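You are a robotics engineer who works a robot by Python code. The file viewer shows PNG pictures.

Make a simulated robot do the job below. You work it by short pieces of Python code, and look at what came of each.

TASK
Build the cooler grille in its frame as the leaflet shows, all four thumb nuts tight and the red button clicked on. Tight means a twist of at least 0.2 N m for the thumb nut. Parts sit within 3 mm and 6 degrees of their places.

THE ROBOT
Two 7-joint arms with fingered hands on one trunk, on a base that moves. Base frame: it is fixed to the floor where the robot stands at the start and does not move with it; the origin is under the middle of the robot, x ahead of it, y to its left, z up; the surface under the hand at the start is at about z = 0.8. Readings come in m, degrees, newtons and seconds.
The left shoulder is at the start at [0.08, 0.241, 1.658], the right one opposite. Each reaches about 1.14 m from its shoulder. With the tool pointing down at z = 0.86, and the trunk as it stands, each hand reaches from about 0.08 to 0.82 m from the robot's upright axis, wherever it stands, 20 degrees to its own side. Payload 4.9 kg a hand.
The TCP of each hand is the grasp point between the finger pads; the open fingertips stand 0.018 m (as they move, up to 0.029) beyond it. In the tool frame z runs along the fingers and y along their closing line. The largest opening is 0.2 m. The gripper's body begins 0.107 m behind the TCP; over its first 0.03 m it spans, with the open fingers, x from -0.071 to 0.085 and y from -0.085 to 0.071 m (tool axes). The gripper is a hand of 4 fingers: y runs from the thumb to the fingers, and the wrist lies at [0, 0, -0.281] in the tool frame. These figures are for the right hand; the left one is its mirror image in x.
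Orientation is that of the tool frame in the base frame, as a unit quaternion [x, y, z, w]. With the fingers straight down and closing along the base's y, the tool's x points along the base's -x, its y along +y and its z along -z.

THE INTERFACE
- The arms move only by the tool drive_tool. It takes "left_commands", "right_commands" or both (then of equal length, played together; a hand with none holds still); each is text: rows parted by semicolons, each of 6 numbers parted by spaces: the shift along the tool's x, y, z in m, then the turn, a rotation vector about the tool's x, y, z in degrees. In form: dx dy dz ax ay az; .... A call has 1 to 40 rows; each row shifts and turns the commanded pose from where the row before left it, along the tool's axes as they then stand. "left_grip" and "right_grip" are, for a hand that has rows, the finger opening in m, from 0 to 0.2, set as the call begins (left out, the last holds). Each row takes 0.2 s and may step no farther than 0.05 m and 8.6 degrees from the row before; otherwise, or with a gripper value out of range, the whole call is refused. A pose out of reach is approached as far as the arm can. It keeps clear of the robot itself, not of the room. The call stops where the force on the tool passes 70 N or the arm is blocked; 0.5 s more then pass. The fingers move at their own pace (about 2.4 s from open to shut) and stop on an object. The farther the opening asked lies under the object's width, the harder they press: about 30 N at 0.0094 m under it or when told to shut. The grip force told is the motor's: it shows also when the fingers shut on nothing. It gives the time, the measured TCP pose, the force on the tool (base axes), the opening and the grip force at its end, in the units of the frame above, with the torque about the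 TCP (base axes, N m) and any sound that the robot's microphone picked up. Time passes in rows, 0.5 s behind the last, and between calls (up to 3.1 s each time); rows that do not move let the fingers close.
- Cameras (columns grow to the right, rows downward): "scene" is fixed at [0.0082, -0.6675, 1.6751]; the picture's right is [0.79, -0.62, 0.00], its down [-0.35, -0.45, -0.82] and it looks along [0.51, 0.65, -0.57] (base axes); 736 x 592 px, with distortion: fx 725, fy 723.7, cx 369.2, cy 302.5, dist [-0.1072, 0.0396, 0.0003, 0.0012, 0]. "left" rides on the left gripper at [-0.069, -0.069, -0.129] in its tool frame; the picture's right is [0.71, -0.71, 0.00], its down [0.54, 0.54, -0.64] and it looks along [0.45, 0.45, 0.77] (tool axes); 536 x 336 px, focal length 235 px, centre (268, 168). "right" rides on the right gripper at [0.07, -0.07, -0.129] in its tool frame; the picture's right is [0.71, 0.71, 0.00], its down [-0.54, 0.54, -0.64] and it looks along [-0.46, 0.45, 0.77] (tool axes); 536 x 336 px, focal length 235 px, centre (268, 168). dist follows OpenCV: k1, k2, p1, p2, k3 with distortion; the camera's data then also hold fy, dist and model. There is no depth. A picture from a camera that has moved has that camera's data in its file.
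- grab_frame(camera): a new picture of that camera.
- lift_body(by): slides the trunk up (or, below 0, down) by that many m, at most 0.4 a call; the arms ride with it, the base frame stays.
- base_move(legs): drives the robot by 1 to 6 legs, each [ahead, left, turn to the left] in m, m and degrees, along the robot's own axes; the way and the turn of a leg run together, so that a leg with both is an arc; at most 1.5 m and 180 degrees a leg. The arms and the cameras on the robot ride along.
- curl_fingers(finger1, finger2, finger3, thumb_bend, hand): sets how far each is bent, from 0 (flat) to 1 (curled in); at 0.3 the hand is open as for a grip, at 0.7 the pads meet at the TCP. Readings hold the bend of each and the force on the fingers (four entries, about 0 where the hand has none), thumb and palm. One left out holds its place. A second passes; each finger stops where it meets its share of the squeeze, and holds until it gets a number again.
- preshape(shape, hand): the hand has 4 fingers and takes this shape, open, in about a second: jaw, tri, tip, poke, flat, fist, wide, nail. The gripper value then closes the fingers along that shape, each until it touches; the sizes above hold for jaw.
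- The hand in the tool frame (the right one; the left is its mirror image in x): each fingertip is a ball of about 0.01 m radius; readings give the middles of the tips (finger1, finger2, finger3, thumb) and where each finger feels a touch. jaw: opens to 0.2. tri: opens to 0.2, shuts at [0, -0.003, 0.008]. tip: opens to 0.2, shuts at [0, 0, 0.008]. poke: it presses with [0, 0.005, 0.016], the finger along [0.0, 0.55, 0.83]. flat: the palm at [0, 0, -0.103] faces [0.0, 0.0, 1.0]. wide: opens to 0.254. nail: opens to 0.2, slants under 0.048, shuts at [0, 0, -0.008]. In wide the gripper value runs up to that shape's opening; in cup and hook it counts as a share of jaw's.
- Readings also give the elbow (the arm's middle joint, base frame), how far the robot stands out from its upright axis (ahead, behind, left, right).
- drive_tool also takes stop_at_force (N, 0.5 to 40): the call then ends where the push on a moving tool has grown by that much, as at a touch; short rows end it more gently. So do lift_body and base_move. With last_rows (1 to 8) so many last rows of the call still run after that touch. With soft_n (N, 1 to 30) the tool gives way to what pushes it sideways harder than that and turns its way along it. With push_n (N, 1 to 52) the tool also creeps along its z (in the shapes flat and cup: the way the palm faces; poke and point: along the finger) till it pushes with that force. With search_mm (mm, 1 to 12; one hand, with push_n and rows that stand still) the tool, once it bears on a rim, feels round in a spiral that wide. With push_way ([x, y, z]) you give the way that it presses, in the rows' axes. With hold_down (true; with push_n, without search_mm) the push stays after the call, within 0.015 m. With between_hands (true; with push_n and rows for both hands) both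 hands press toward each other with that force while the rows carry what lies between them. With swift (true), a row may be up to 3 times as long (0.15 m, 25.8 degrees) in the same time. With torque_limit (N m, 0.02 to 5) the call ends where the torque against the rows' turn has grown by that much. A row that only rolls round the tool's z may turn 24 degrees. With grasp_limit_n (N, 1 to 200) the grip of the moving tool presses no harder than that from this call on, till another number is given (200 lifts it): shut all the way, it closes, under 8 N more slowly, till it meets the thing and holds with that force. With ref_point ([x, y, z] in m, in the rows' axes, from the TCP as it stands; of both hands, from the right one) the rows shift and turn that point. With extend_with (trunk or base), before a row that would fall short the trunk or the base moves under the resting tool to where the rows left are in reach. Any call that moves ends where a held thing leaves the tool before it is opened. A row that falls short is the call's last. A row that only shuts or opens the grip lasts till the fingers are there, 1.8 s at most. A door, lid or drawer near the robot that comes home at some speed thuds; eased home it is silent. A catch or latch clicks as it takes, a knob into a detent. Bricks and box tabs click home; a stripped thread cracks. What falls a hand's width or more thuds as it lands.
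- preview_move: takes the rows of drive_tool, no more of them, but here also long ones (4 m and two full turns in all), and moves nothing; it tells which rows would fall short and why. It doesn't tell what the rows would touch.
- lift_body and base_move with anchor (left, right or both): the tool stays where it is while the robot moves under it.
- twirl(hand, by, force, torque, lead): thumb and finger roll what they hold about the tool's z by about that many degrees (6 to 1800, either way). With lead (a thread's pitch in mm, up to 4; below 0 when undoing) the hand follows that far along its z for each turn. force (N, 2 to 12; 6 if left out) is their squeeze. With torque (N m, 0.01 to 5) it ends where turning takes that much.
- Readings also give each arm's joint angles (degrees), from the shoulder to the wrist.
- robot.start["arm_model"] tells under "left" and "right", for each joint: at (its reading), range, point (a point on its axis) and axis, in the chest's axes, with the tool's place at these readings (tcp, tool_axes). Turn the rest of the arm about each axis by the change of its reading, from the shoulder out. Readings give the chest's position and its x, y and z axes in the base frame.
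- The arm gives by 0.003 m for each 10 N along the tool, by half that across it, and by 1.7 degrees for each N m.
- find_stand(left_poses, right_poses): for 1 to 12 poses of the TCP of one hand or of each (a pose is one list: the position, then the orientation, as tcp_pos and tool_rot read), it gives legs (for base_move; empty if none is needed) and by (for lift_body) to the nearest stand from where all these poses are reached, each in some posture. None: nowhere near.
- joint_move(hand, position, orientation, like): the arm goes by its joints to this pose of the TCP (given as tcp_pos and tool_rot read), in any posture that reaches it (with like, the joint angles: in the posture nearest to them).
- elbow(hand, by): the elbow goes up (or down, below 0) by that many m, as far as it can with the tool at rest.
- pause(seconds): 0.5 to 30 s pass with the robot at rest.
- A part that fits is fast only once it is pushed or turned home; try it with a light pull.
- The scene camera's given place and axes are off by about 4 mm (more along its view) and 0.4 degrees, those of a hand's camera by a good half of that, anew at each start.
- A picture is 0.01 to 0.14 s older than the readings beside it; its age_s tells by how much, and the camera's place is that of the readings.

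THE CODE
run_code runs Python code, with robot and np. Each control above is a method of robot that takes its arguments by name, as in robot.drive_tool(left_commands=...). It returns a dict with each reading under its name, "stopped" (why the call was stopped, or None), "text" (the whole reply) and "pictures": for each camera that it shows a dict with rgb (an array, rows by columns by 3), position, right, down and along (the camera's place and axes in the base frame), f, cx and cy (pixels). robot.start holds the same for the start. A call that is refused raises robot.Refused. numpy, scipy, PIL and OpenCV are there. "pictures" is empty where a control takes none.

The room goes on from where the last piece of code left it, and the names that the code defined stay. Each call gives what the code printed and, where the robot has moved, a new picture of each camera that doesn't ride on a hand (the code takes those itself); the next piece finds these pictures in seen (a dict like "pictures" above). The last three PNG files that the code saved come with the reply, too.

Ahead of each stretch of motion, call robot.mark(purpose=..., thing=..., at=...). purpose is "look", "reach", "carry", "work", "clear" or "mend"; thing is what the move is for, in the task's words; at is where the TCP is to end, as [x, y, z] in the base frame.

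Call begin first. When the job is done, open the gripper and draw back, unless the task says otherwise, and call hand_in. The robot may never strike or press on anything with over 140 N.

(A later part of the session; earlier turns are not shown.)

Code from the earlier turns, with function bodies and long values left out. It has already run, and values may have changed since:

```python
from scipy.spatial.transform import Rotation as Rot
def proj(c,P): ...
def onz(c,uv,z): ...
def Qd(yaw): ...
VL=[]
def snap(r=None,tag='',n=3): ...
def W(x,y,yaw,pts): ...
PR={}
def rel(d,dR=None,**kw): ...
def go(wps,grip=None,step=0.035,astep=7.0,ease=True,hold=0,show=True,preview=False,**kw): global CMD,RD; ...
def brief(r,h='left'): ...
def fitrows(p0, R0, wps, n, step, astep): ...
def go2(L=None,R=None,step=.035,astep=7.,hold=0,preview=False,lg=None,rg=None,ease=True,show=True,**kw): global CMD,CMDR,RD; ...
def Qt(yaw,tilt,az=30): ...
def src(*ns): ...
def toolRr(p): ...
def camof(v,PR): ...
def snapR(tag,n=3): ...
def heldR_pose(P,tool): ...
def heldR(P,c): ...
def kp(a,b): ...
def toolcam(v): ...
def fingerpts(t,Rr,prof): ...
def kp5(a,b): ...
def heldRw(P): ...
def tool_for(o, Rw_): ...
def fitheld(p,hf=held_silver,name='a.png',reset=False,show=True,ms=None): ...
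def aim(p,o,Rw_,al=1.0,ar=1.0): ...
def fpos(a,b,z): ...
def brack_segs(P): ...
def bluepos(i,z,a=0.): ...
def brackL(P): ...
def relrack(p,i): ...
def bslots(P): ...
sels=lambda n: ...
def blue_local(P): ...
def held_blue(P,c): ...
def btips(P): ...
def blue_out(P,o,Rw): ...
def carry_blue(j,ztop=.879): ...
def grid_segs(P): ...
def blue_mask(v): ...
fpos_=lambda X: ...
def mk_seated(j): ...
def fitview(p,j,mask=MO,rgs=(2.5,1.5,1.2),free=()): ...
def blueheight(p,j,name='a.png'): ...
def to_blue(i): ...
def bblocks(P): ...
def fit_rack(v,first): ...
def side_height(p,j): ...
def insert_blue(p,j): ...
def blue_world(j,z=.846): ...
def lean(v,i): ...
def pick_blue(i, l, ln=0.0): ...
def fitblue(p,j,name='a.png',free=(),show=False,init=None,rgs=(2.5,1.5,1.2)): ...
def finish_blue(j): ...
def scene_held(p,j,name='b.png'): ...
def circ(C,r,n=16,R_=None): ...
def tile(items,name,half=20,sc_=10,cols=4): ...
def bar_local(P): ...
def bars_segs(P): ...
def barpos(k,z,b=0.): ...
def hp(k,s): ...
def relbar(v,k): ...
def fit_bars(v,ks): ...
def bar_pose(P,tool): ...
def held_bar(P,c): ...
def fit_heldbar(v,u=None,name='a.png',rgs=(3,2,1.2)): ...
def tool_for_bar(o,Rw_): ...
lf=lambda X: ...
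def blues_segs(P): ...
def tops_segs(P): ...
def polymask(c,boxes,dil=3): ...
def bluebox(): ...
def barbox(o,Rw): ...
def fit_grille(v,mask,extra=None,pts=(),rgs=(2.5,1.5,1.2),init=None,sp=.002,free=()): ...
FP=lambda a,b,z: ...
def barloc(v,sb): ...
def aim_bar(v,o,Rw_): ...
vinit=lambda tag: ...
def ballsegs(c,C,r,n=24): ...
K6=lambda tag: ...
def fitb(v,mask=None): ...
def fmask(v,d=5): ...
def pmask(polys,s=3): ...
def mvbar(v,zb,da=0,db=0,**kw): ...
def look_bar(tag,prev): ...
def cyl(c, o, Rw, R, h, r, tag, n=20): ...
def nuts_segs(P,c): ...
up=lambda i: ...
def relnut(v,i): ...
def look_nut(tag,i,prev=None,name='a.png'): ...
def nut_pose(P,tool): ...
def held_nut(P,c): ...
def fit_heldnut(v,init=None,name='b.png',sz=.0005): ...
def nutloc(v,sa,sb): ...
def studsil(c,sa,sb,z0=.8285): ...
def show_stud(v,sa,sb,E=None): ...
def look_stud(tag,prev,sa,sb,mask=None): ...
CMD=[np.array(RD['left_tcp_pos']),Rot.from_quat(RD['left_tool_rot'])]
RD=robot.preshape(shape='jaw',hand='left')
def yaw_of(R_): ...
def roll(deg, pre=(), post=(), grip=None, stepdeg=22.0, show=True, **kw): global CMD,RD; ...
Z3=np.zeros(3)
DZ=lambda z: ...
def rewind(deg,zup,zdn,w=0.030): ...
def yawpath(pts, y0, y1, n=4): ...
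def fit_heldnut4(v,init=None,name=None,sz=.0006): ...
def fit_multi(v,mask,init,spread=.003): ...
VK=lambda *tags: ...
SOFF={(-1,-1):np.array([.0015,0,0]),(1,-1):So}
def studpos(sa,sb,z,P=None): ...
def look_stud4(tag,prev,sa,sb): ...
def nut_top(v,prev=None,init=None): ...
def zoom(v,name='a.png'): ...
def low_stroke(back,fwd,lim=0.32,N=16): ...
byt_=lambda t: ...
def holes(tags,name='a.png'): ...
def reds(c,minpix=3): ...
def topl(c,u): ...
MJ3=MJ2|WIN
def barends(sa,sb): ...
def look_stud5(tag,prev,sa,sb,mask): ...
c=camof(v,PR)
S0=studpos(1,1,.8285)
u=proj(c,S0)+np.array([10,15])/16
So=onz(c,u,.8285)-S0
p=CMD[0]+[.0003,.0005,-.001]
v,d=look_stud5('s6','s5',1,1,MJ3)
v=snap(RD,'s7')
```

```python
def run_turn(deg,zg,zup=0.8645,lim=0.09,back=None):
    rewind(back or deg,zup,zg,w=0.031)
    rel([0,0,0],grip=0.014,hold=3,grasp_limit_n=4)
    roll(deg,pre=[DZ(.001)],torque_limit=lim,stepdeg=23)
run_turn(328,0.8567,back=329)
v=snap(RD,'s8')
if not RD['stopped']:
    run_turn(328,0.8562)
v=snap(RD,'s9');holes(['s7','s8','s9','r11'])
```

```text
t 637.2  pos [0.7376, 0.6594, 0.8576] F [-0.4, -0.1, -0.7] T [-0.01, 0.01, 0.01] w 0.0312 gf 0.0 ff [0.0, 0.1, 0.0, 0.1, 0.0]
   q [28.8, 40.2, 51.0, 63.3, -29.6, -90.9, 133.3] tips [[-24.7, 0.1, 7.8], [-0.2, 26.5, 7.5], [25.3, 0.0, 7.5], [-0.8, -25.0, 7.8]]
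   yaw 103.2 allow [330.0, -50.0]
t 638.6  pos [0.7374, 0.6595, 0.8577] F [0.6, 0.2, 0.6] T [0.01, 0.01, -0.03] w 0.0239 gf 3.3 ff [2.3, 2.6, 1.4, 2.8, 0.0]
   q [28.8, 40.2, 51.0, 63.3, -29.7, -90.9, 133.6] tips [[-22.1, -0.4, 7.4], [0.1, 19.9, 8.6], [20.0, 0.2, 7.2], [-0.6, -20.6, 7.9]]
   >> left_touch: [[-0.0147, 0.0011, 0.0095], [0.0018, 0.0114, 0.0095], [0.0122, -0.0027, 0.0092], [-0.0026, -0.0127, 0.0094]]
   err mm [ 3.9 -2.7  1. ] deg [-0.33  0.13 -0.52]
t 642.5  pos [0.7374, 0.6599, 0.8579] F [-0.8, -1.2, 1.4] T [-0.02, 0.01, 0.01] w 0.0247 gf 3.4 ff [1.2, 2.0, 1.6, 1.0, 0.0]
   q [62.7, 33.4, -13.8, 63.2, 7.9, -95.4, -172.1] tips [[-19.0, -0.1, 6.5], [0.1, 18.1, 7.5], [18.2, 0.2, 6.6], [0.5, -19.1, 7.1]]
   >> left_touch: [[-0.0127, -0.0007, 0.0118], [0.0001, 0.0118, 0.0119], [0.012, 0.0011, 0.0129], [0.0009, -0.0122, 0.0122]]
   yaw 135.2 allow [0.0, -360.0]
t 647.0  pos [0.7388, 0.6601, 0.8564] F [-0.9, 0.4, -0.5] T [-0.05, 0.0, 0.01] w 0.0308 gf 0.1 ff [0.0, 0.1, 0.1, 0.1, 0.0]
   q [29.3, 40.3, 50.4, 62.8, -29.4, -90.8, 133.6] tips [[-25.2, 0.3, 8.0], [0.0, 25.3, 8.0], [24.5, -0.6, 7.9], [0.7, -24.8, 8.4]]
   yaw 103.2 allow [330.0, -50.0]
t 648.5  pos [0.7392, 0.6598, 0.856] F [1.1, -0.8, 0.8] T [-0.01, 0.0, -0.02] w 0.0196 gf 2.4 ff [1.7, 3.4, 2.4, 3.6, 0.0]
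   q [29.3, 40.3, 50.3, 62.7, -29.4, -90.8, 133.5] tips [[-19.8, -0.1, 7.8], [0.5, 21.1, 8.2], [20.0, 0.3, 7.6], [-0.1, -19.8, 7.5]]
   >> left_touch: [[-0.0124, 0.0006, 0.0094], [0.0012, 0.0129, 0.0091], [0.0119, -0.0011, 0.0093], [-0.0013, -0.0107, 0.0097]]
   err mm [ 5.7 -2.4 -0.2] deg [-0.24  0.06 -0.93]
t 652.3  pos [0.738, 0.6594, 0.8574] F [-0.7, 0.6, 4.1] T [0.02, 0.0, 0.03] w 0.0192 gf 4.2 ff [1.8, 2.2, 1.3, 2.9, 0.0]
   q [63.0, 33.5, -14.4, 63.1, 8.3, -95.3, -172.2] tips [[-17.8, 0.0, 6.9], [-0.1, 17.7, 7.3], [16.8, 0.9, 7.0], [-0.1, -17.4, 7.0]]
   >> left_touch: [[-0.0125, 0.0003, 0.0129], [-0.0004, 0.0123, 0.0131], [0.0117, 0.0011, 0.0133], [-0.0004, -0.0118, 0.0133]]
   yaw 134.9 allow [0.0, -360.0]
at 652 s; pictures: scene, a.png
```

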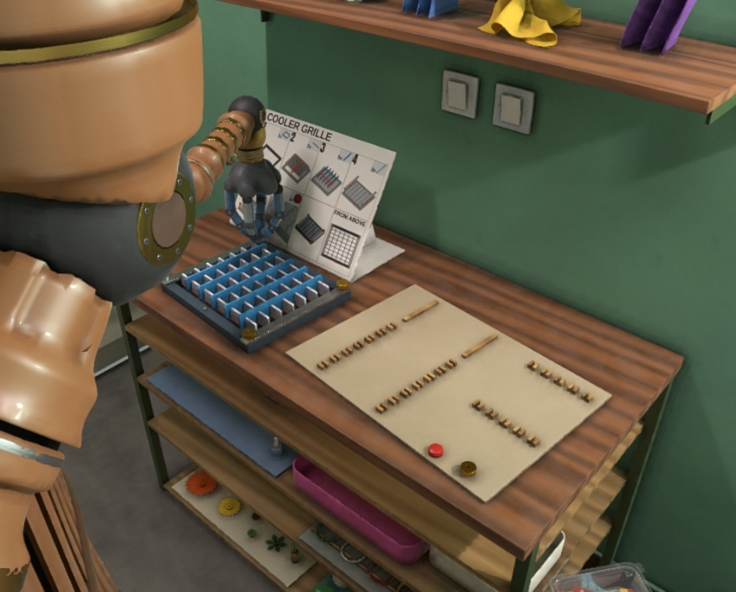

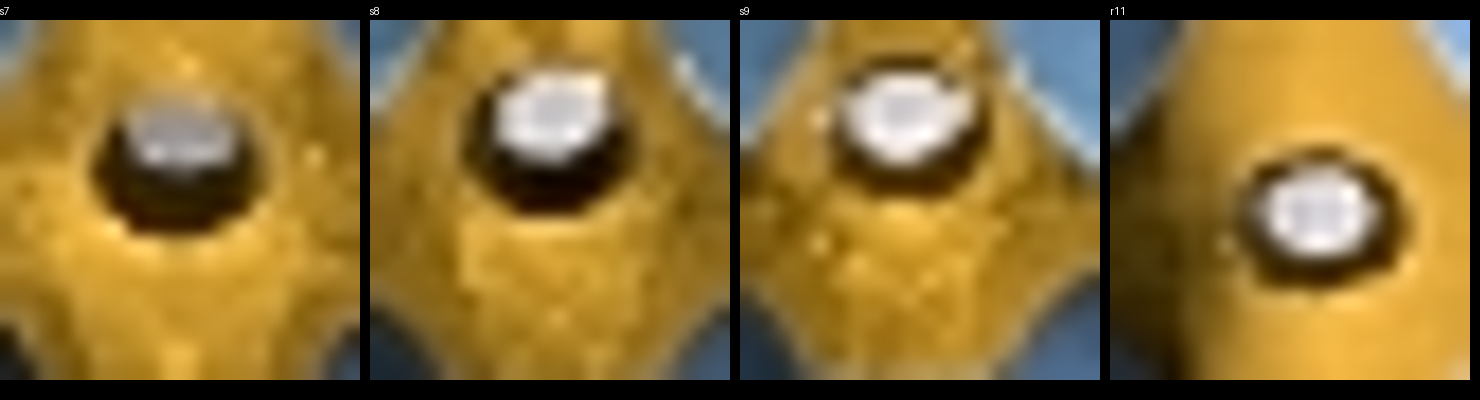

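```python
rewind(56,0.8635,0.8532,w=0.029)
rel([0,0,0],grip=0.010,hold=3,grasp_limit_n=16)
roll(45,stepdeg=5,torque_limit=0.32)
tz=RD['left_torque'][2]
if tz<0.25 and not RD['stopped']:
    r2=low_stroke(45,45);tz=r2['left_torque'][2]
v=snap(RD,'s10');holes(['s9','s10','r11','r12'])
```

```text
t 654.0  pos [0.7378, 0.6601, 0.8519] F [0.0, -0.1, 0.5] T [-0.03, -0.01, 0.0] w 0.0287 gf 0.1 ff [0.0, 0.0, 0.1, 0.0, 0.0]
   q [56.8, 32.8, -3.5, 62.6, 2.3, -94.9, -119.4] tips [[-24.4, 0.1, 8.6], [-0.1, 24.1, 7.5], [23.7, 0.7, 7.4], [-0.4, -24.0, 8.0]]
   yaw -168.6 allow [60.0, -320.0]
t 655.2  pos [0.7377, 0.6601, 0.8515] F [-0.3, 0.1, 1.0] T [0.02, 0.03, -0.06] w 0.02 gf 16.2 ff [14.3, 14.7, 14.0, 15.7, 0.1]
   q [56.9, 32.8, -3.5, 62.6, 2.2, -94.8, -119.5] tips [[-19.2, 0.4, 8.0], [-0.4, 17.4, 7.7], [18.1, 0.1, 8.7], [-0.9, -18.8, 7.5]]
   >> left_touch: [[-0.0133, 0.0019, 0.0083], [0.0007, 0.0124, 0.0084], [0.0106, -0.0005, 0.0072], [-0.0001, -0.0136, 0.009]]
   err mm [ 4.2 -2.1 -1.7] deg [-0.16  0.01 -0.86]
t 657.4  pos [0.7372, 0.6598, 0.8522] F [1.8, -1.1, 0.5] T [-0.02, -0.03, -0.02] w 0.0201 gf 12.8 ff [10.3, 11.1, 11.2, 12.3, 0.0]
   q [61.7, 33.2, -12.4, 62.5, 6.8, -94.8, -161.3] tips [[-20.5, -0.3, 7.9], [0.7, 19.1, 8.1], [18.1, 0.1, 8.7], [-0.9, -18.8, 7.5]]
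   >> left_touch: [[-0.0132, 0.0012, 0.0076], [-0.0003, 0.0121, 0.0083], [0.0103, 0.0002, 0.0078], [0.0, -0.0128, 0.008]]
   yaw 146.5 allow [10.0, -360.0]
t 659.7  pos [0.7388, 0.6595, 0.8529] F [-0.2, -0.9, 0.1] T [0.01, 0.02, 0.0] w 0.0282 gf 0.0 ff [0.0, 0.0, 0.0, 0.0, 0.0]
   q [57.0, 32.8, -3.6, 62.6, 2.3, -94.9, -119.2] tips [[-23.4, 1.4, 7.7], [-0.8, 22.9, 8.5], [23.1, 0.1, 7.8], [0.5, -23.3, 7.4]]
   yaw -168.3 allow [60.0, -320.0]
t 661.9  pos [0.7372, 0.6613, 0.8516] F [1.0, 2.5, 1.1] T [0.05, 0.01, -0.03] w 0.0195 gf 15.4 ff [13.9, 13.7, 14.5, 15.8, 0.0]
   q [57.0, 32.7, -3.7, 62.7, 2.2, -94.9, -119.4] tips [[-18.9, 0.2, 7.8], [-0.3, 18.4, 8.9], [18.3, -0.3, 8.0], [-0.4, -18.9, 7.6]]
   >> left_touch: [[-0.0126, 0.0001, 0.0076], [0.002, 0.0119, 0.0078], [0.0127, 0.0002, 0.0072], [0.0, -0.0119, 0.0078]]
   err mm [ 3.7 -0.9 -1.6] deg [-0.05  0.03 -0.64]
t 665.2  pos [0.7374, 0.6612, 0.8516] F [-1.1, 0.1, -0.3] T [-0.01, 0.02, 0.01] w 0.0191 gf 15.8 ff [14.1, 14.4, 13.2, 13.7, 0.0]
   q [61.8, 33.2, -12.5, 62.6, 6.8, -94.7, -161.1] tips [[-18.9, 0.2, 7.8], [-0.3, 18.4, 8.9], [18.3, -0.3, 8.0], [-0.4, -18.9, 7.6]]
   >> left_touch: [[-0.0121, 0.0003, 0.0077], [0.0008, 0.0117, 0.008], [0.0117, -0.0001, 0.0078], [0.0004, -0.0117, 0.0077]]
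   yaw 146.8 allow [10.0, -360.0]
t 665.7  pos [0.7374, 0.6612, 0.8516] F [-2.1, -0.1, -0.8] T [-0.01, 0.04, 0.02] w 0.0191 gf 16.3 ff [14.2, 14.4, 13.0, 13.9, 0.1]
   q [61.8, 33.2, -12.4, 62.6, 6.8, -94.7, -161.0] tips [[-18.9, 0.2, 7.8], [-0.3, 18.4, 8.9], [18.3, -0.3, 8.0], [-0.4, -18.9, 7.6]]
   >> left_touch: [[-0.0113, 0.0001, 0.0087], [0.0007, 0.0116, 0.0085], [0.0121, 0.0006, 0.008], [0.0002, -0.012, 0.0081]]
at 666 s; pictures: scene, a.png
```

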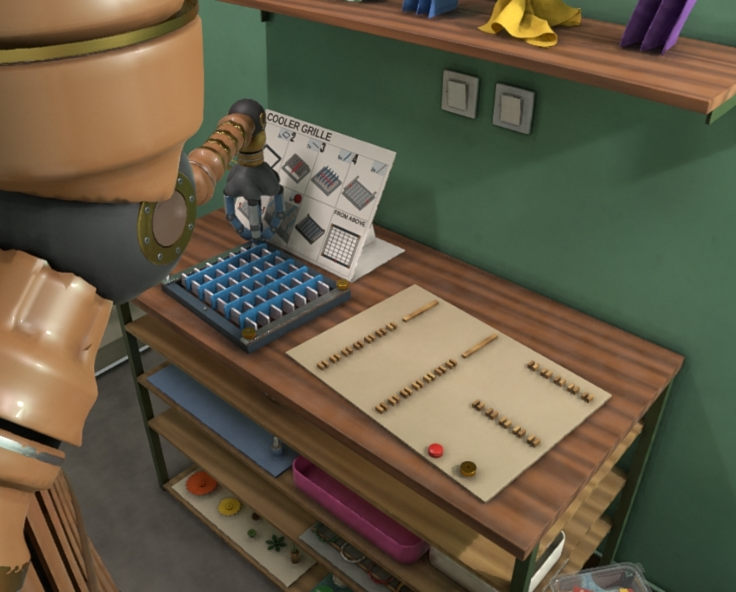

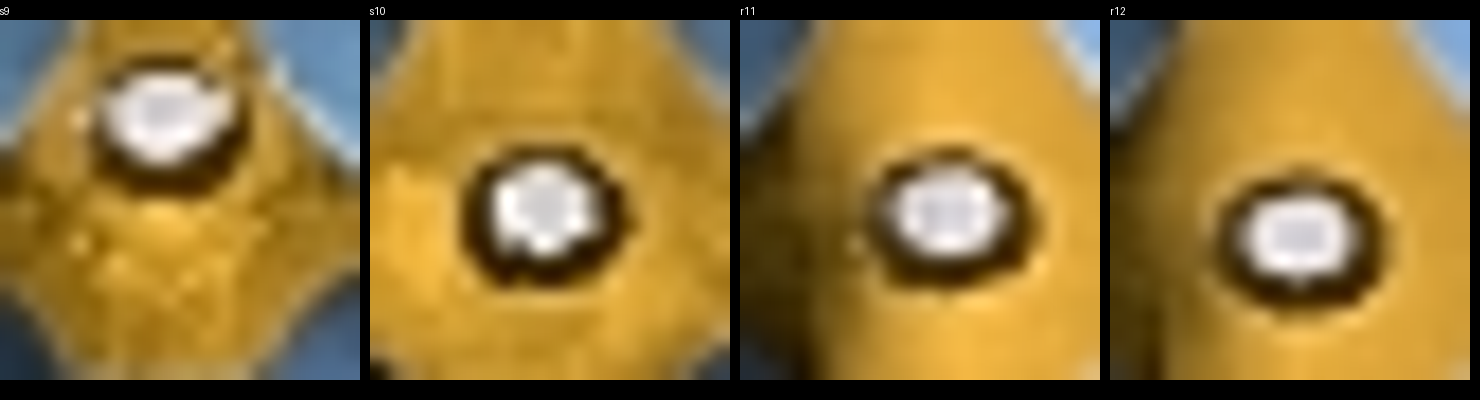

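```python
def finish(done,full=45,nmax=3,tz=0.):
    # done: how far the wrist stands from the start of the gap between the strips
    for i in range(nmax):
        need=full if tz<.1 else min(full,(0.33-tz)/.005+4)
        back=max(0,done+need-full)
        if back>0: r2=low_stroke(max(back,min(done,20)),need,lim=0.34);done=done-max(back,min(done,20))+need
        else:
            roll(need,stepdeg=3,torque_limit=0.34-tz);r2=robot.pause(seconds=0.5);brief(r2);done+=need
        tz=(r2['left_torque'][2]+RD['left_torque'][2])/2;print('=== twist',tz)
        if tz>.275 or RD['stopped']: break
    return tz
tz=finish(45)
```

```text
t 668.6  pos [0.738, 0.6599, 0.8526] F [0.0, 0.2, 0.3] T [0.0, 0.02, 0.02] w 0.0281 gf 0.1 ff [0.1, 0.0, 0.0, 0.1, 0.0]
   q [57.0, 32.8, -3.8, 62.6, 2.5, -94.8, -119.4] tips [[-23.7, 0.4, 8.0], [0.4, 23.0, 8.6], [22.9, 0.2, 8.7], [-0.7, -23.9, 8.0]]
   yaw -168.7 allow [60.0, -320.0]
t 669.8  pos [0.7377, 0.6601, 0.8522] F [-0.4, 0.9, 0.7] T [0.0, 0.02, -0.01] w 0.0209 gf 11.4 ff [10.4, 9.7, 8.9, 11.3, 0.0]
   q [57.1, 32.8, -3.8, 62.6, 2.4, -94.8, -119.5] tips [[-20.2, 0.1, 8.0], [-1.5, 19.4, 6.5], [18.5, 0.4, 7.4], [0.2, -18.6, 8.0]]
   >> left_touch: [[-0.0133, -0.0002, 0.0084], [0.0001, 0.0114, 0.0075], [0.012, -0.0001, 0.007], [-0.0001, -0.0122, 0.0083]]
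   err mm [ 4.2 -2.1 -1. ] deg [-0.28  0.   -0.75]
t 673.1  pos [0.7385, 0.6599, 0.8521] F [0.6, 0.8, 1.3] T [0.0, -0.03, 0.04] w 0.0198 gf 11.2 ff [10.5, 9.8, 9.4, 10.9, 0.0]
   q [61.9, 33.3, -12.6, 62.3, 7.0, -94.8, -161.2] tips [[-18.9, 0.2, 7.5], [0.2, 18.3, 7.8], [18.5, 0.4, 7.4], [0.2, -18.6, 8.0]]
   >> left_touch: [[-0.0119, 0.0003, 0.0077], [0.0004, 0.0121, 0.0078], [0.0111, -0.0006, 0.0076], [0.0005, -0.0115, 0.0076]]
   yaw 146.4 allow [10.0, -360.0]
t 673.6  pos [0.7385, 0.6599, 0.8521] F [1.3, -1.3, 0.3] T [0.01, 0.0, 0.02] w 0.0198 gf 11.4 ff [10.7, 9.8, 9.5, 10.8, 0.0]
   q [61.9, 33.3, -12.6, 62.3, 7.0, -94.8, -161.2] tips [[-18.9, 0.2, 7.5], [0.2, 18.3, 7.8], [18.5, 0.4, 7.4], [0.2, -18.6, 8.0]]
   >> left_touch: [[-0.0112, 0.0, 0.0081], [-0.0001, 0.0119, 0.0088], [0.0113, -0.0004, 0.0069], [-0.0001, -0.012, 0.0075]]
=== twist 0.03
t 676.2  pos [0.738, 0.6598, 0.8526] F [0.2, -0.1, -1.3] T [-0.01, 0.0, 0.01] w 0.0293 gf 0.0 ff [0.1, 0.1, 0.1, 0.0, 0.1]
   q [57.2, 32.6, -4.0, 63.0, 2.4, -94.9, -119.2] tips [[-24.0, 0.9, 7.6], [-0.4, 24.1, 8.3], [24.0, 0.0, 7.8], [0.4, -23.9, 8.1]]
   yaw -168.5 allow [60.0, -320.0]
t 677.5  pos [0.7381, 0.66, 0.8523] F [0.3, 0.8, 0.2] T [0.03, -0.01, -0.03] w 0.0192 gf 11.4 ff [8.5, 11.4, 10.8, 12.2, 0.0]
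   q [57.2, 32.6, -4.0, 63.0, 2.3, -94.9, -119.2] tips [[-19.2, 0.4, 7.8], [-0.3, 19.0, 7.6], [19.2, 0.7, 8.0], [0.7, -19.7, 8.5]]
   >> left_touch: [[-0.012, -0.0003, 0.0066], [-0.0003, 0.0125, 0.0084], [0.0117, 0.0003, 0.008], [0.0004, -0.0121, 0.0076]]
   err mm [ 4.6 -2.2 -0.9] deg [ 0.06  0.04 -0.52]
t 681.0  pos [0.7384, 0.66, 0.8522] F [1.9, 3.1, 0.3] T [0.02, -0.03, 0.05] w 0.0179 gf 16.1 ff [12.5, 16.4, 14.9, 18.7, 0.0]
   q [62.0, 33.0, -12.7, 62.9, 7.1, -94.6, -161.2] tips [[-19.4, 0.0, 7.5], [-0.9, 18.8, 7.7], [18.1, 0.5, 7.5], [0.7, -19.7, 8.5]]
   >> left_touch: [[-0.0116, 0.0003, 0.0078], [-0.0009, 0.0114, 0.0082], [0.012, 0.001, 0.0077], [-0.0002, -0.0118, 0.0081]]
   yaw 146.5 allow [10.0, -360.0]
t 681.5  pos [0.7384, 0.66, 0.8522] F [2.1, 2.5, -0.4] T [0.04, -0.02, 0.04] w 0.0179 gf 16.2 ff [12.4, 16.3, 14.9, 19.3, 0.0]
   q [62.0, 33.0, -12.7, 62.9, 7.1, -94.6, -161.2] tips [[-19.4, 0.0, 7.5], [-0.9, 18.8, 7.7], [18.1, 0.5, 7.5], [0.7, -19.7, 8.5]]
   >> left_touch: [[-0.0124, 0.0001, 0.0082], [-0.0005, 0.0121, 0.0075], [0.0123, 0.001, 0.0075], [-0.0006, -0.0118, 0.0085]]
=== twist 0.045
t 684.0  pos [0.7374, 0.6601, 0.8521] F [0.3, 0.8, -0.5] T [-0.03, -0.03, -0.01] w 0.0282 gf 0.0 ff [0.1, 0.1, 0.1, 0.0, 0.0]
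   q [57.2, 32.8, -4.1, 62.5, 2.6, -95.0, -119.2] tips [[-24.2, 0.0, 9.3], [-0.3, 23.9, 8.1], [24.1, 0.3, 7.3], [-0.6, -24.1, 8.2]]
   yaw -168.6 allow [60.0, -320.0]
t 686.0  pos [0.7362, 0.66, 0.8514] F [1.7, -1.1, 0.4] T [-0.02, -0.02, 0.01] w 0.0214 gf 11.0 ff [9.5, 10.0, 11.3, 9.1, 0.1]
   q [57.3, 32.8, -4.1, 62.5, 2.6, -95.0, -119.3] tips [[-18.1, -0.6, 8.3], [-0.4, 18.7, 8.9], [18.8, -0.5, 8.4], [0.5, -20.1, 7.1]]
   >> left_touch: [[-0.012, 0.0002, 0.0073], [-0.0003, 0.0117, 0.0084], [0.0119, 0.0005, 0.0085], [-0.0003, -0.0119, 0.0073]]
   err mm [ 2.7 -2.2 -1.8] deg [-0.29  0.12 -0.75]
t 689.8  pos [0.7364, 0.6608, 0.8519] F [-1.9, 0.0, -0.2] T [-0.02, 0.0, 0.24] w 0.0203 gf 15.7 ff [14.0, 14.3, 15.4, 14.6, 0.0]
   q [62.0, 33.2, -12.9, 62.5, 7.0, -94.7, -160.9] tips [[-17.8, 1.2, 8.5], [1.7, 19.1, 8.6], [19.1, -0.8, 8.0], [0.8, -19.2, 7.2]]
   >> left_touch: [[-0.0114, 0.0003, 0.0076], [0.0003, 0.0121, 0.0083], [0.0133, 0.0004, 0.0078], [0.0007, -0.0123, 0.0063]]
   yaw 146.8 allow [10.0, -360.0]
t 690.3  pos [0.7365, 0.6608, 0.8518] F [-0.6, 0.0, -0.2] T [0.03, 0.0, 0.26] w 0.0204 gf 16.0 ff [14.4, 14.6, 15.1, 14.9, 0.0]
   q [62.0, 33.2, -12.9, 62.5, 7.0, -94.7, -160.8] tips [[-18.7, -0.5, 8.3], [1.7, 19.1, 8.6], [19.0, 0.1, 7.2], [0.8, -19.2, 7.2]]
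   >> left_touch: [[-0.0121, -0.0002, 0.0081], [0.0, 0.012, 0.0078], [0.0113, -0.0002, 0.0074], [0.0006, -0.0122, 0.0073]]
=== twist 0.25
at 690 s; pictures: scene
```

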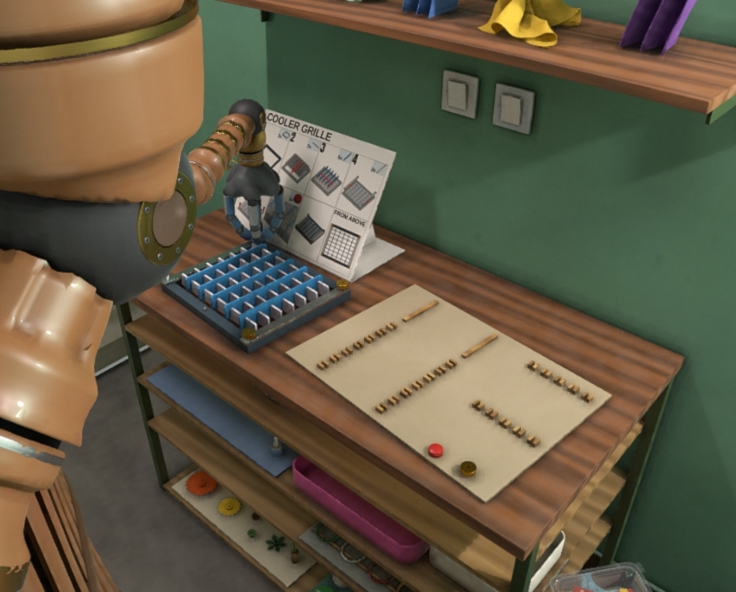

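```python
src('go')
robot.mark(purpose='work',thing='thumb nut',at=[0.7335,0.6622,0.8532])
r2=low_stroke(20,18,lim=0.34)
print(RD['left_torque'],r2['left_torque'])
```

```text
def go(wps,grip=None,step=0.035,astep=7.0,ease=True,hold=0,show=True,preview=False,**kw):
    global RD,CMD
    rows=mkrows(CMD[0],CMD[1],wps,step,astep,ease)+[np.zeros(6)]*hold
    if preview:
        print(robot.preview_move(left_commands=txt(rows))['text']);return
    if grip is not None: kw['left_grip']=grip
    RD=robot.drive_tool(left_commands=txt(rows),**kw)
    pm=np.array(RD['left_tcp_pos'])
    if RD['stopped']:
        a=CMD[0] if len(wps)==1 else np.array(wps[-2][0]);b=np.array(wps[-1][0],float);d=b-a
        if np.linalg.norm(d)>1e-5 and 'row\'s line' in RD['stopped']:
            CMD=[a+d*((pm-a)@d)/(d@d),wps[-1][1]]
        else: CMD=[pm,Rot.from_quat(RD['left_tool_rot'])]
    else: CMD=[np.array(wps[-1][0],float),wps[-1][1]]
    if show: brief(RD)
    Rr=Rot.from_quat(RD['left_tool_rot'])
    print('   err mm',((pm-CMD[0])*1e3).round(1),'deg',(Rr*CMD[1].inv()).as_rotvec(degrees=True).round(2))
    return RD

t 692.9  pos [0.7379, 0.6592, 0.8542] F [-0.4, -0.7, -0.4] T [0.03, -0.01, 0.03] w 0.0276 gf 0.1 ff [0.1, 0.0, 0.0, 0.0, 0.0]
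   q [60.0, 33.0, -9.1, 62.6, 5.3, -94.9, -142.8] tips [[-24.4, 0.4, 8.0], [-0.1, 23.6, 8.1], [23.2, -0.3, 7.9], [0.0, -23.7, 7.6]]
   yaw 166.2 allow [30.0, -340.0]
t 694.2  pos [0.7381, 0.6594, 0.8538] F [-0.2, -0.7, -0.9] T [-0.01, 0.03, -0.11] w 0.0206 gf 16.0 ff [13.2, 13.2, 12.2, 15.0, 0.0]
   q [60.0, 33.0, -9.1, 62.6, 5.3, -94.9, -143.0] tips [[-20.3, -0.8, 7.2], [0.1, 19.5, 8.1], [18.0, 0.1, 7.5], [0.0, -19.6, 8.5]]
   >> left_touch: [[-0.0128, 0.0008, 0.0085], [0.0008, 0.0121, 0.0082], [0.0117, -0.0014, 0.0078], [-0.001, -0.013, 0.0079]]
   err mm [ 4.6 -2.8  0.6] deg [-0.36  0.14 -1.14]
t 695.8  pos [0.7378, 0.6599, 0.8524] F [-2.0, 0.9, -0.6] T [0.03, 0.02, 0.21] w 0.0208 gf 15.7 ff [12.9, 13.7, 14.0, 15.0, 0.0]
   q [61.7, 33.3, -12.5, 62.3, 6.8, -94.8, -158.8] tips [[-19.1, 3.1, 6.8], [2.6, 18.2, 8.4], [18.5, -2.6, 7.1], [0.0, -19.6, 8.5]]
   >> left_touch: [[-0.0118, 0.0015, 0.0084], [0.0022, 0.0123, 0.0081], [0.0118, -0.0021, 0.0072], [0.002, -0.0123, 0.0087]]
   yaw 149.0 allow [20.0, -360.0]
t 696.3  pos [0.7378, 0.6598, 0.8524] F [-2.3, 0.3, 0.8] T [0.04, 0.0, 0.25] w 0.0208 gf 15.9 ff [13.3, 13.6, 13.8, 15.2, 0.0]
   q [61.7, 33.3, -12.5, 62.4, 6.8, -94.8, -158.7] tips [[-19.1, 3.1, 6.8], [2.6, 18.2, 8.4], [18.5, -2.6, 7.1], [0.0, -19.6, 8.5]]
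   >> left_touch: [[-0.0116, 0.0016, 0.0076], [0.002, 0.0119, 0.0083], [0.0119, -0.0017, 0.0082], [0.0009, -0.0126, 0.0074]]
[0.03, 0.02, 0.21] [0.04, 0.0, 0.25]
at 696 s; pictures: scene
```

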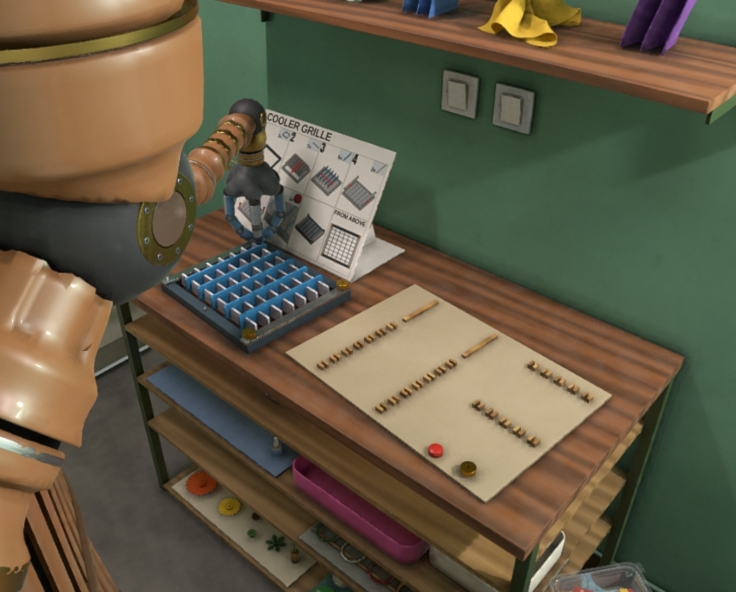

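```python
roll(6,stepdeg=2,torque_limit=0.1)
r2=robot.pause(seconds=0.5);brief(r2)
```

```text
t 697.3  pos [0.7378, 0.6598, 0.8524] F [-1.3, -0.5, 0.2] T [0.02, 0.01, 0.3] w 0.0208 gf 16.1 ff [15.3, 14.3, 13.9, 14.7, 0.0]
   q [62.4, 33.2, -13.6, 62.6, 7.6, -94.6, -164.4] tips [[-18.9, -0.4, 6.8], [2.0, 19.6, 8.1], [18.0, -1.0, 7.5], [0.0, -19.6, 8.5]]
   >> left_touch: [[-0.012, 0.0001, 0.0063], [0.0021, 0.0116, 0.0081], [0.0127, -0.0012, 0.0075], [0.0008, -0.0121, 0.008]]
   yaw 143.0 allow [10.0, -360.0]
t 697.8  pos [0.7379, 0.6598, 0.8523] F [-0.3, -1.2, -0.3] T [0.01, 0.02, 0.32] w 0.0208 gf 15.9 ff [15.5, 15.2, 13.9, 15.0, 0.0]
   q [62.5, 33.2, -13.6, 62.6, 7.6, -94.6, -164.3] tips [[-18.9, -1.0, 7.1], [0.2, 19.7, 8.1], [18.0, -1.0, 7.5], [0.0, -19.6, 8.5]]
   >> left_touch: [[-0.0135, -0.0007, 0.0074], [0.0015, 0.0114, 0.0075], [0.012, -0.0001, 0.0077], [0.0006, -0.0117, 0.0075]]
at 698 s; pictures: scene
```

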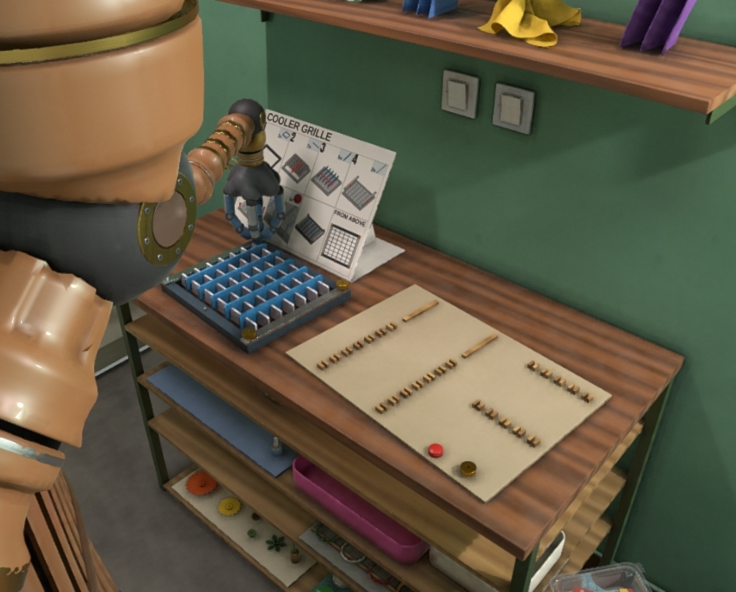

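```python
robot.mark(purpose='clear',thing='thumb nut',at=[0.7378,0.6598,0.870])
roll(0,pre=[Z3,DZ(.002),DZ(.005),DZ(.010)],grip=0.030,grasp_limit_n=200)
print(CMD[0],yaw_of(CMD[1]))
UL=[3]
print([ (k,round(PR[k],4)) for k in PR if k.startswith('u3') or k.startswith('bt')])
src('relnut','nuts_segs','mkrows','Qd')
```

```text
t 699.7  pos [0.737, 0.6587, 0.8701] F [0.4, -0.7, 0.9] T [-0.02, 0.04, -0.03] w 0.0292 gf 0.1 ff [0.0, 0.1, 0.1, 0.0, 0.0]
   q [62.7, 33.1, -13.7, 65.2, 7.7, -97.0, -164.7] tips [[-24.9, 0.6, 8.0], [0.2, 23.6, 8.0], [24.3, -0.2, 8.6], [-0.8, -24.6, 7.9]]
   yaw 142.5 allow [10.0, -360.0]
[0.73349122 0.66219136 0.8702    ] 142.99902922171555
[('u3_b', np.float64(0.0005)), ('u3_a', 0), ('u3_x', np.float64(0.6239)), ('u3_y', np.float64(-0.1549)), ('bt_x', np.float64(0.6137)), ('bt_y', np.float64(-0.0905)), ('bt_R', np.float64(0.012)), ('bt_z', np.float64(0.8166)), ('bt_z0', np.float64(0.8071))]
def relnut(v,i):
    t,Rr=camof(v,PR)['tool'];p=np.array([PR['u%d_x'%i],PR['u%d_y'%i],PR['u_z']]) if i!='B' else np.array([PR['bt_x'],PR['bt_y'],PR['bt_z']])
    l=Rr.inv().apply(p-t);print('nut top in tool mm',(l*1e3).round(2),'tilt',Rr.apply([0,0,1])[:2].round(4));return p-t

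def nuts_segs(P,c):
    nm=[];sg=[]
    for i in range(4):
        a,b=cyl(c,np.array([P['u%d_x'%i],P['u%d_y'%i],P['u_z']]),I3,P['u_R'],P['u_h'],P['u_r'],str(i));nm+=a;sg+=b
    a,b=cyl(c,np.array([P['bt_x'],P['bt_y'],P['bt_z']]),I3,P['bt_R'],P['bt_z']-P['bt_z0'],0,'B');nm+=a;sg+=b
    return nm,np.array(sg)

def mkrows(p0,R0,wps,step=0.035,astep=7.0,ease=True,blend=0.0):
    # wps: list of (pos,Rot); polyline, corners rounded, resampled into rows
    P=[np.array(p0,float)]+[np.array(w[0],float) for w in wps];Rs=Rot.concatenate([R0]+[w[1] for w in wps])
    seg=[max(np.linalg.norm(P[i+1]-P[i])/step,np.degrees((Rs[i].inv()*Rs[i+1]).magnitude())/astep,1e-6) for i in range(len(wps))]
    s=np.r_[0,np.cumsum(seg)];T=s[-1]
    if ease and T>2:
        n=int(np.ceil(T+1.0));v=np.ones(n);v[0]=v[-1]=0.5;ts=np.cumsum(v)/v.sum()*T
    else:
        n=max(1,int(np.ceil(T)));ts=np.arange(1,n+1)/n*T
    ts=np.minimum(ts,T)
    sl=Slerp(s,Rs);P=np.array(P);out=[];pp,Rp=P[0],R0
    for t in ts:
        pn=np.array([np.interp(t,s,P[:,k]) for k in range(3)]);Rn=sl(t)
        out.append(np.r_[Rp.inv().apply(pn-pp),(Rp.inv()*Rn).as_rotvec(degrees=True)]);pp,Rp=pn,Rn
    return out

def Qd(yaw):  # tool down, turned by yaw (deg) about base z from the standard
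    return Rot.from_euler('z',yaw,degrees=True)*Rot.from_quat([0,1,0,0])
at 700 s; pictures: scene
```

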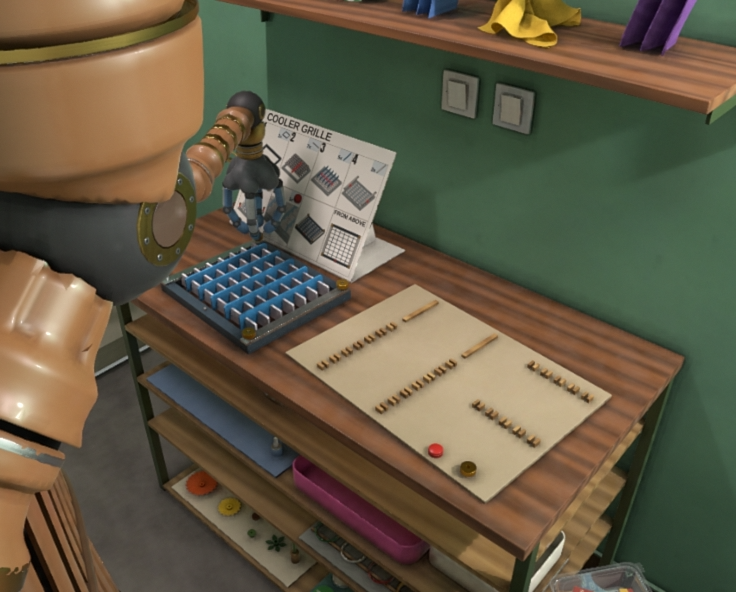

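```python
y0=yaw_of(CMD[1])-360
wps=yawpath([(0.715,0.62,0.886),(0.69,0.30,0.888),(0.632,-0.13,0.866),(0.6239,-0.1549,0.852)],y0,-39)
go(wps,astep=8.3,preview=True)
for t in ['s2','s1','s0']:
    try:
        p=byt_(t);print(t,p['rd']['left_tcp_pos'],np.round(vinit(t),4))
    except Exception as e: print(t,e)
print([p['tag'] for p in VL[-30:]])
```

```text
every row is in reach
left fingertips at the last pose, as now bent (base frame): [[0.638, -0.172, 0.844], [0.634, -0.138, 0.844], [0.601, -0.141, 0.844], [0.603, -0.175, 0.844]]
s2 [0.6667, -0.1514, 0.829] [-0.0002  0.0008 -0.0009  0.1425 -0.0132  0.1025]
s1 [0.6612, -0.1498, 0.8528] [-0.0005  0.0002 -0.0014  0.1147  0.0151  0.0086]
s0 list index out of range
['q7', 'q8', 'q9', 'q10', 'q11', 'q12', 'q13', 'q14', 'r1', 'r2', 'r3', 'r4', 'r5', 'r6', 'r7', 'r8', 'r9', 'r10', 'r11', 'r12', 's1', 's2', 's3', 's4', 's5', 's6', 's7', 's8', 's9', 's10']
at 700 s; pictures: scene
```

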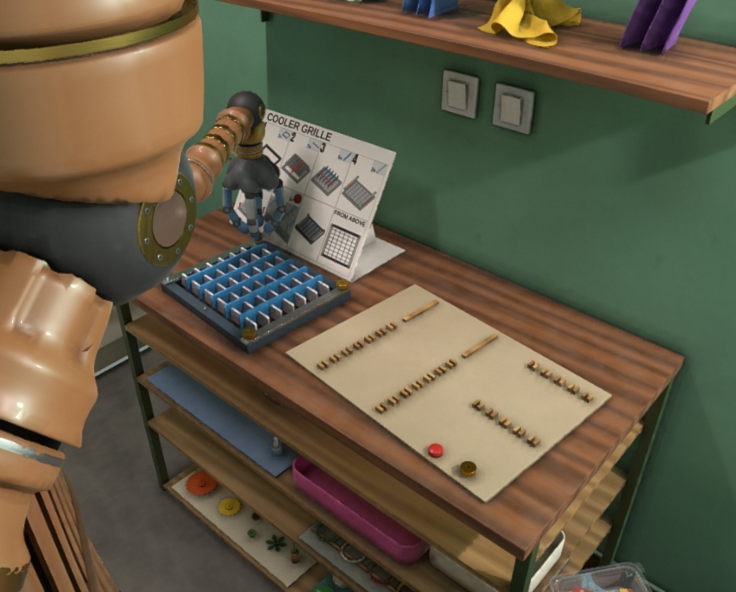

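```python
wps=yawpath([(0.718,0.62,0.886),(0.693,0.30,0.888),(0.637,-0.129,0.866),(0.6289,-0.1534,0.852)],y0,-39)
robot.mark(purpose='reach',thing='thumb nut',at=[0.6239,-0.1549,0.829])
go(wps,grip=0.037,astep=8.3)
v,d=look_nut('t1',3,'s1')
```

```text
t 705.6  pos [0.6265, -0.1564, 0.8523] F [0.2, 0.8, -0.4] T [0.01, 0.0, 0.01] w 0.0369 gf 0.0 ff [0.0, 0.1, 0.0, 0.1, 0.1]
   q [-4.4, 12.4, -27.7, 94.8, 6.2, -105.5, 96.5] tips [[-27.9, -0.1, 8.6], [-0.1, 27.8, 9.1], [27.6, 0.2, 7.7], [0.0, -28.6, 8.2]]
   err mm [-2.4 -3.   0.3] deg [-0.18  0.18 -0.77]
 edge t1 nuts_segs 34 med|r| px 0.07
vt1_77_x=0.0015  vt1_77_rx=-0.0527  vt1_77_y=0.0003  vt1_77_ry=-0.0475  vt1_77_z=-0.0013  vt1_77_rz=-0.0307  vt1_x=-0.0002(0.0001)  vt1_rx=0.1991(0.0927)  vt1_y=-0.0011(0.0003)  vt1_ry=0.0409(0.0993)  vt1_z=0.0001(0.0004)  vt1_rz=0.0886(0.0862)
nut top in tool mm [ 2.59  0.35 30.86] tilt [-0.0034  0.0001]
at 706 s; pictures: scene, a.png
```

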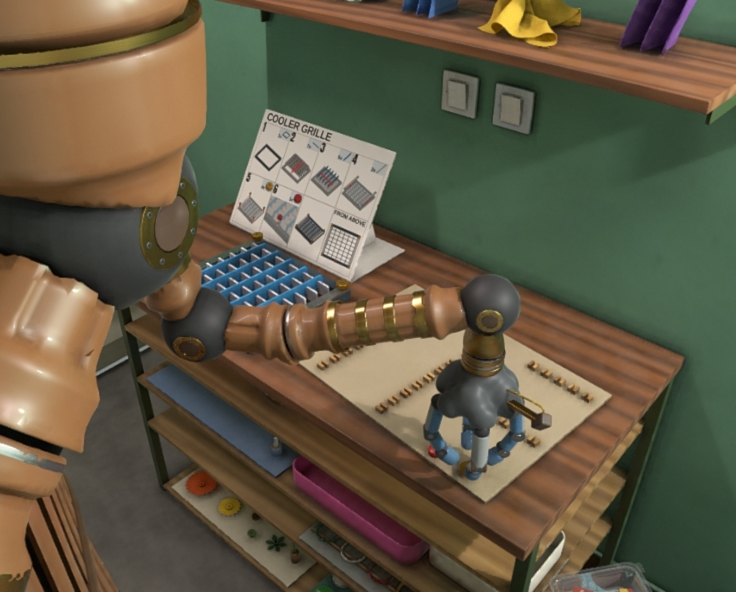

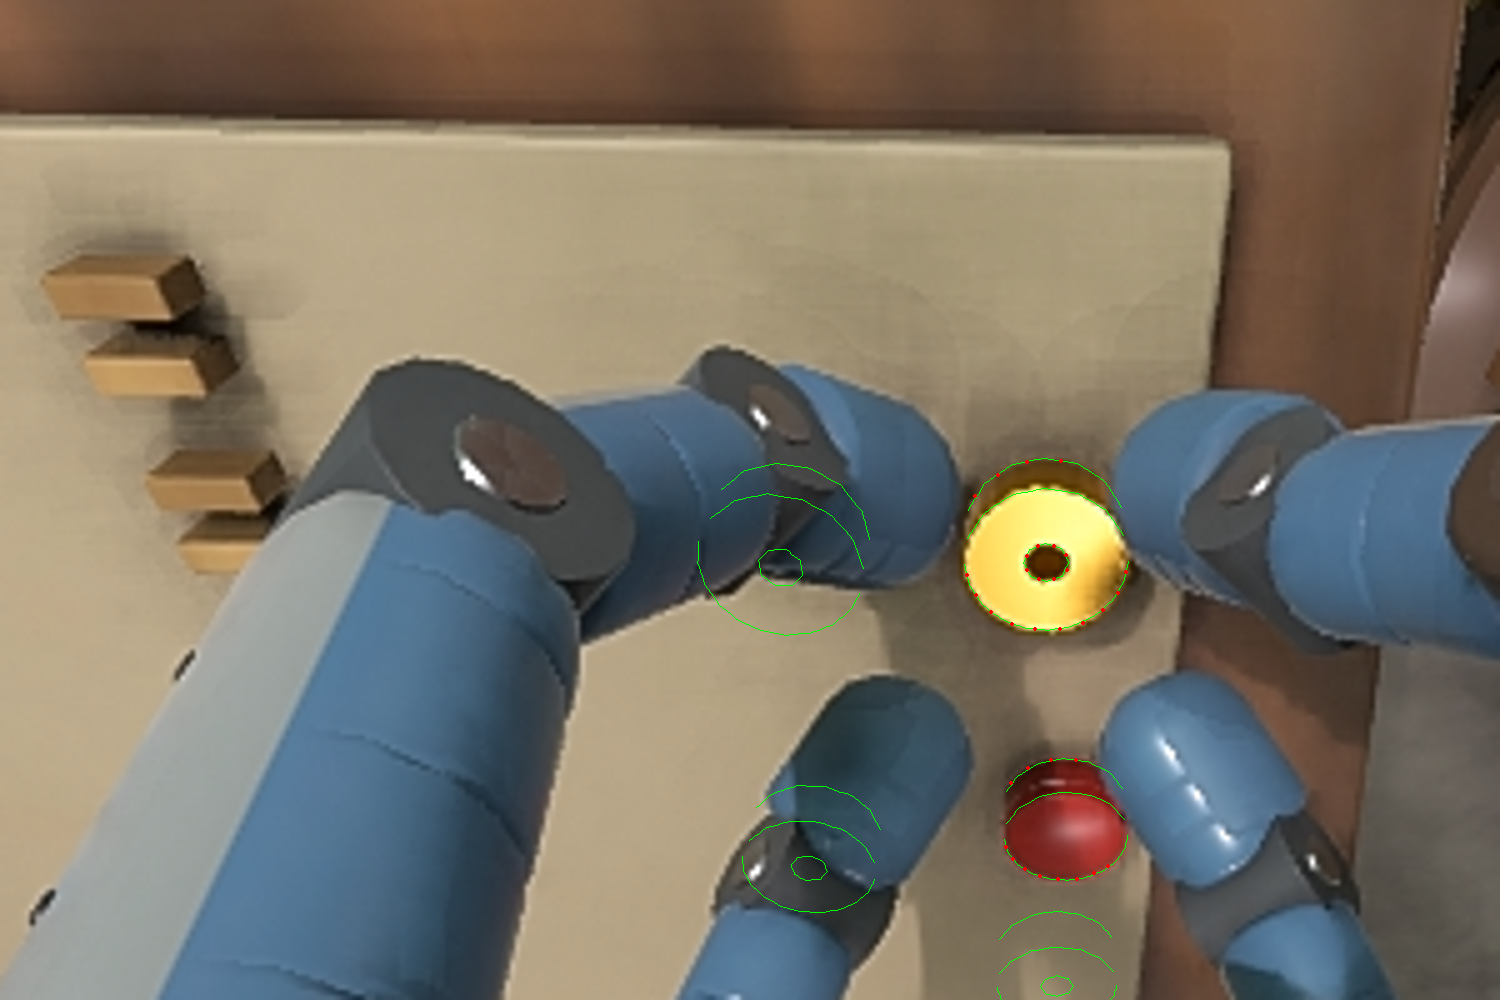

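```python
r=robot.preview_move(left_commands='0 0 0 0 0 0');print(r['text'])
tips=np.array(RD['left_fingertips']);Rm=Rot.from_quat(RD['left_tool_rot']);print((Rm.apply(tips)+RD['left_tcp_pos']).round(4), d)
print({k:v for k,v in r.items() if k not in('text','pictures')})
```

```text
every row is in reach
left fingertips at the last pose, as now bent (base frame): [[0.646, -0.173, 0.844], [0.642, -0.133, 0.844], [0.603, -0.137, 0.844], [0.606, -0.176, 0.844]]
[[ 0.6479 -0.1744  0.8437]
 [ 0.6443 -0.1351  0.8431]
 [ 0.6054 -0.1386  0.8446]
 [ 0.6082 -0.1784  0.8442]] [-0.0018713  0.0019273 -0.030858 ]
{'stopped': None, 'every row is in reach': '', 'left fingertips at the last pose, as now bent (base frame)': [[0.646, -0.173, 0.844], [0.642, -0.133, 0.844], [0.603, -0.137, 0.844], [0.606, -0.176, 0.844]]}
at 706 s; pictures: scene
```

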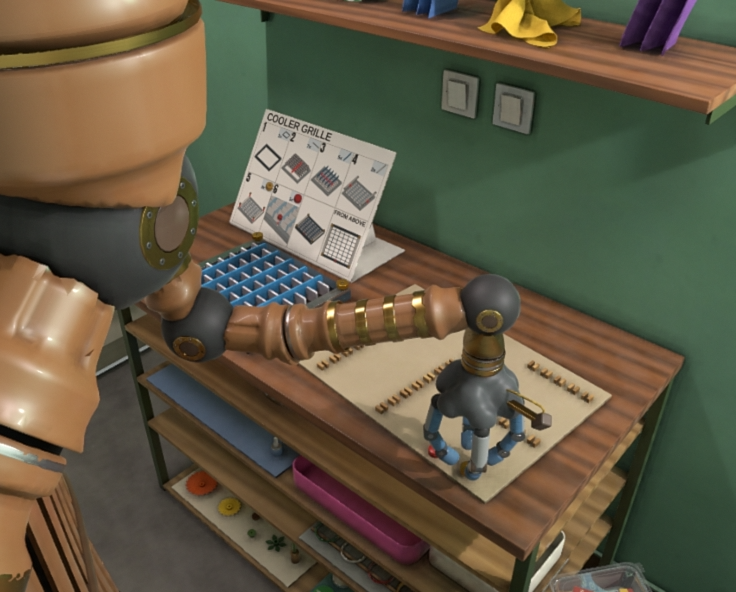

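```python
CMD=[np.array([0.6243,-0.1548,0.852]),Qd(-39.6)]
rel([-0.0008,0.0008,-0.0236],step=0.012)
v,d=look_nut('t2',3,'t1')
```

```text
t 706.4  pos [0.6225, -0.1539, 0.8268] F [-0.4, -0.6, -0.4] T [0.01, 0.0, -0.02] w 0.0374 gf 0.0 ff [0.0, 0.0, 0.1, 0.0, 0.1]
   q [-4.5, 11.6, -27.7, 92.2, 5.7, -102.5, 96.2] tips [[-27.9, -0.1, 8.6], [-0.1, 27.8, 9.1], [27.6, 0.2, 7.7], [0.0, -28.6, 8.2]]
   err mm [-1.   0.1 -1.6] deg [-0.14  0.29 -0.17]
Traceback (most recent call last):
  File "code78", line 6, in camof
    if v.get('hand')!='right': return camof_old(v,PR)
                                      ~~~~~~~~~^^^^^^
  File "code15", line 13, in camof
    if 'tp' not in v: v['tp']=toolpose(v)
                              ~~~~~~~~^^^
  File "code15", line 7, in toolpose
    R1=toolR(p);R2=Rot.from_quat(p['rd']['left_tool_rot']);Rr=Rot.concatenate([R1,R2]).mean()
  File "code12", line 5, in toolR
    def toolR(c): return Rot.from_matrix(Rm(c).T@CT)
                                         ~~^^^
TypeError: 'scipy.spatial.transform._rotation.Rotation' object is not callable
at 706 s; pictures: scene
```

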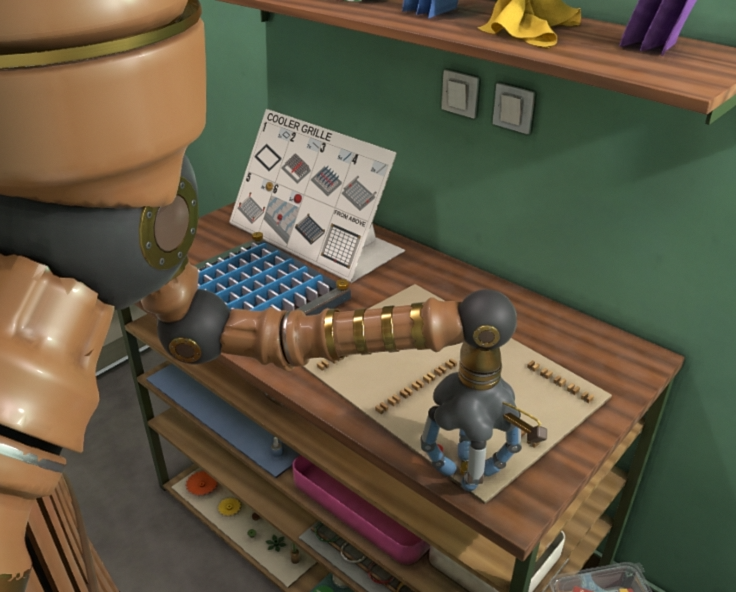

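```python
import linecache
L_=linecache.getlines('code4');i_=[i for i,l in enumerate(L_) if l.startswith('def Rm')][0]
j_=i_+1
while L_[j_].startswith(' '): j_+=1
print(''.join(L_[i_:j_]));exec(''.join(L_[i_:j_]))
VL[:]=[p for p in VL if p['tag']!='t2']
v,d=look_nut('t2',3,'t1')
```

```text
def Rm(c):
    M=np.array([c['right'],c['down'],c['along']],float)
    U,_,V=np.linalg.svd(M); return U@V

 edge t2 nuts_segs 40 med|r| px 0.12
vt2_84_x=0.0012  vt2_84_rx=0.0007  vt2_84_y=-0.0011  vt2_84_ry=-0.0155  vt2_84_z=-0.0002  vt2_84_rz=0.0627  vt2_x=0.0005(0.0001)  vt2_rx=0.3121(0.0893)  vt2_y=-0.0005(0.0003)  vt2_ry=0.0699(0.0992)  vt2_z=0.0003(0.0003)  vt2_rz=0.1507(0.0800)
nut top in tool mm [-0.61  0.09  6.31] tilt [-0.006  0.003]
at 706 s; pictures: a.png
```

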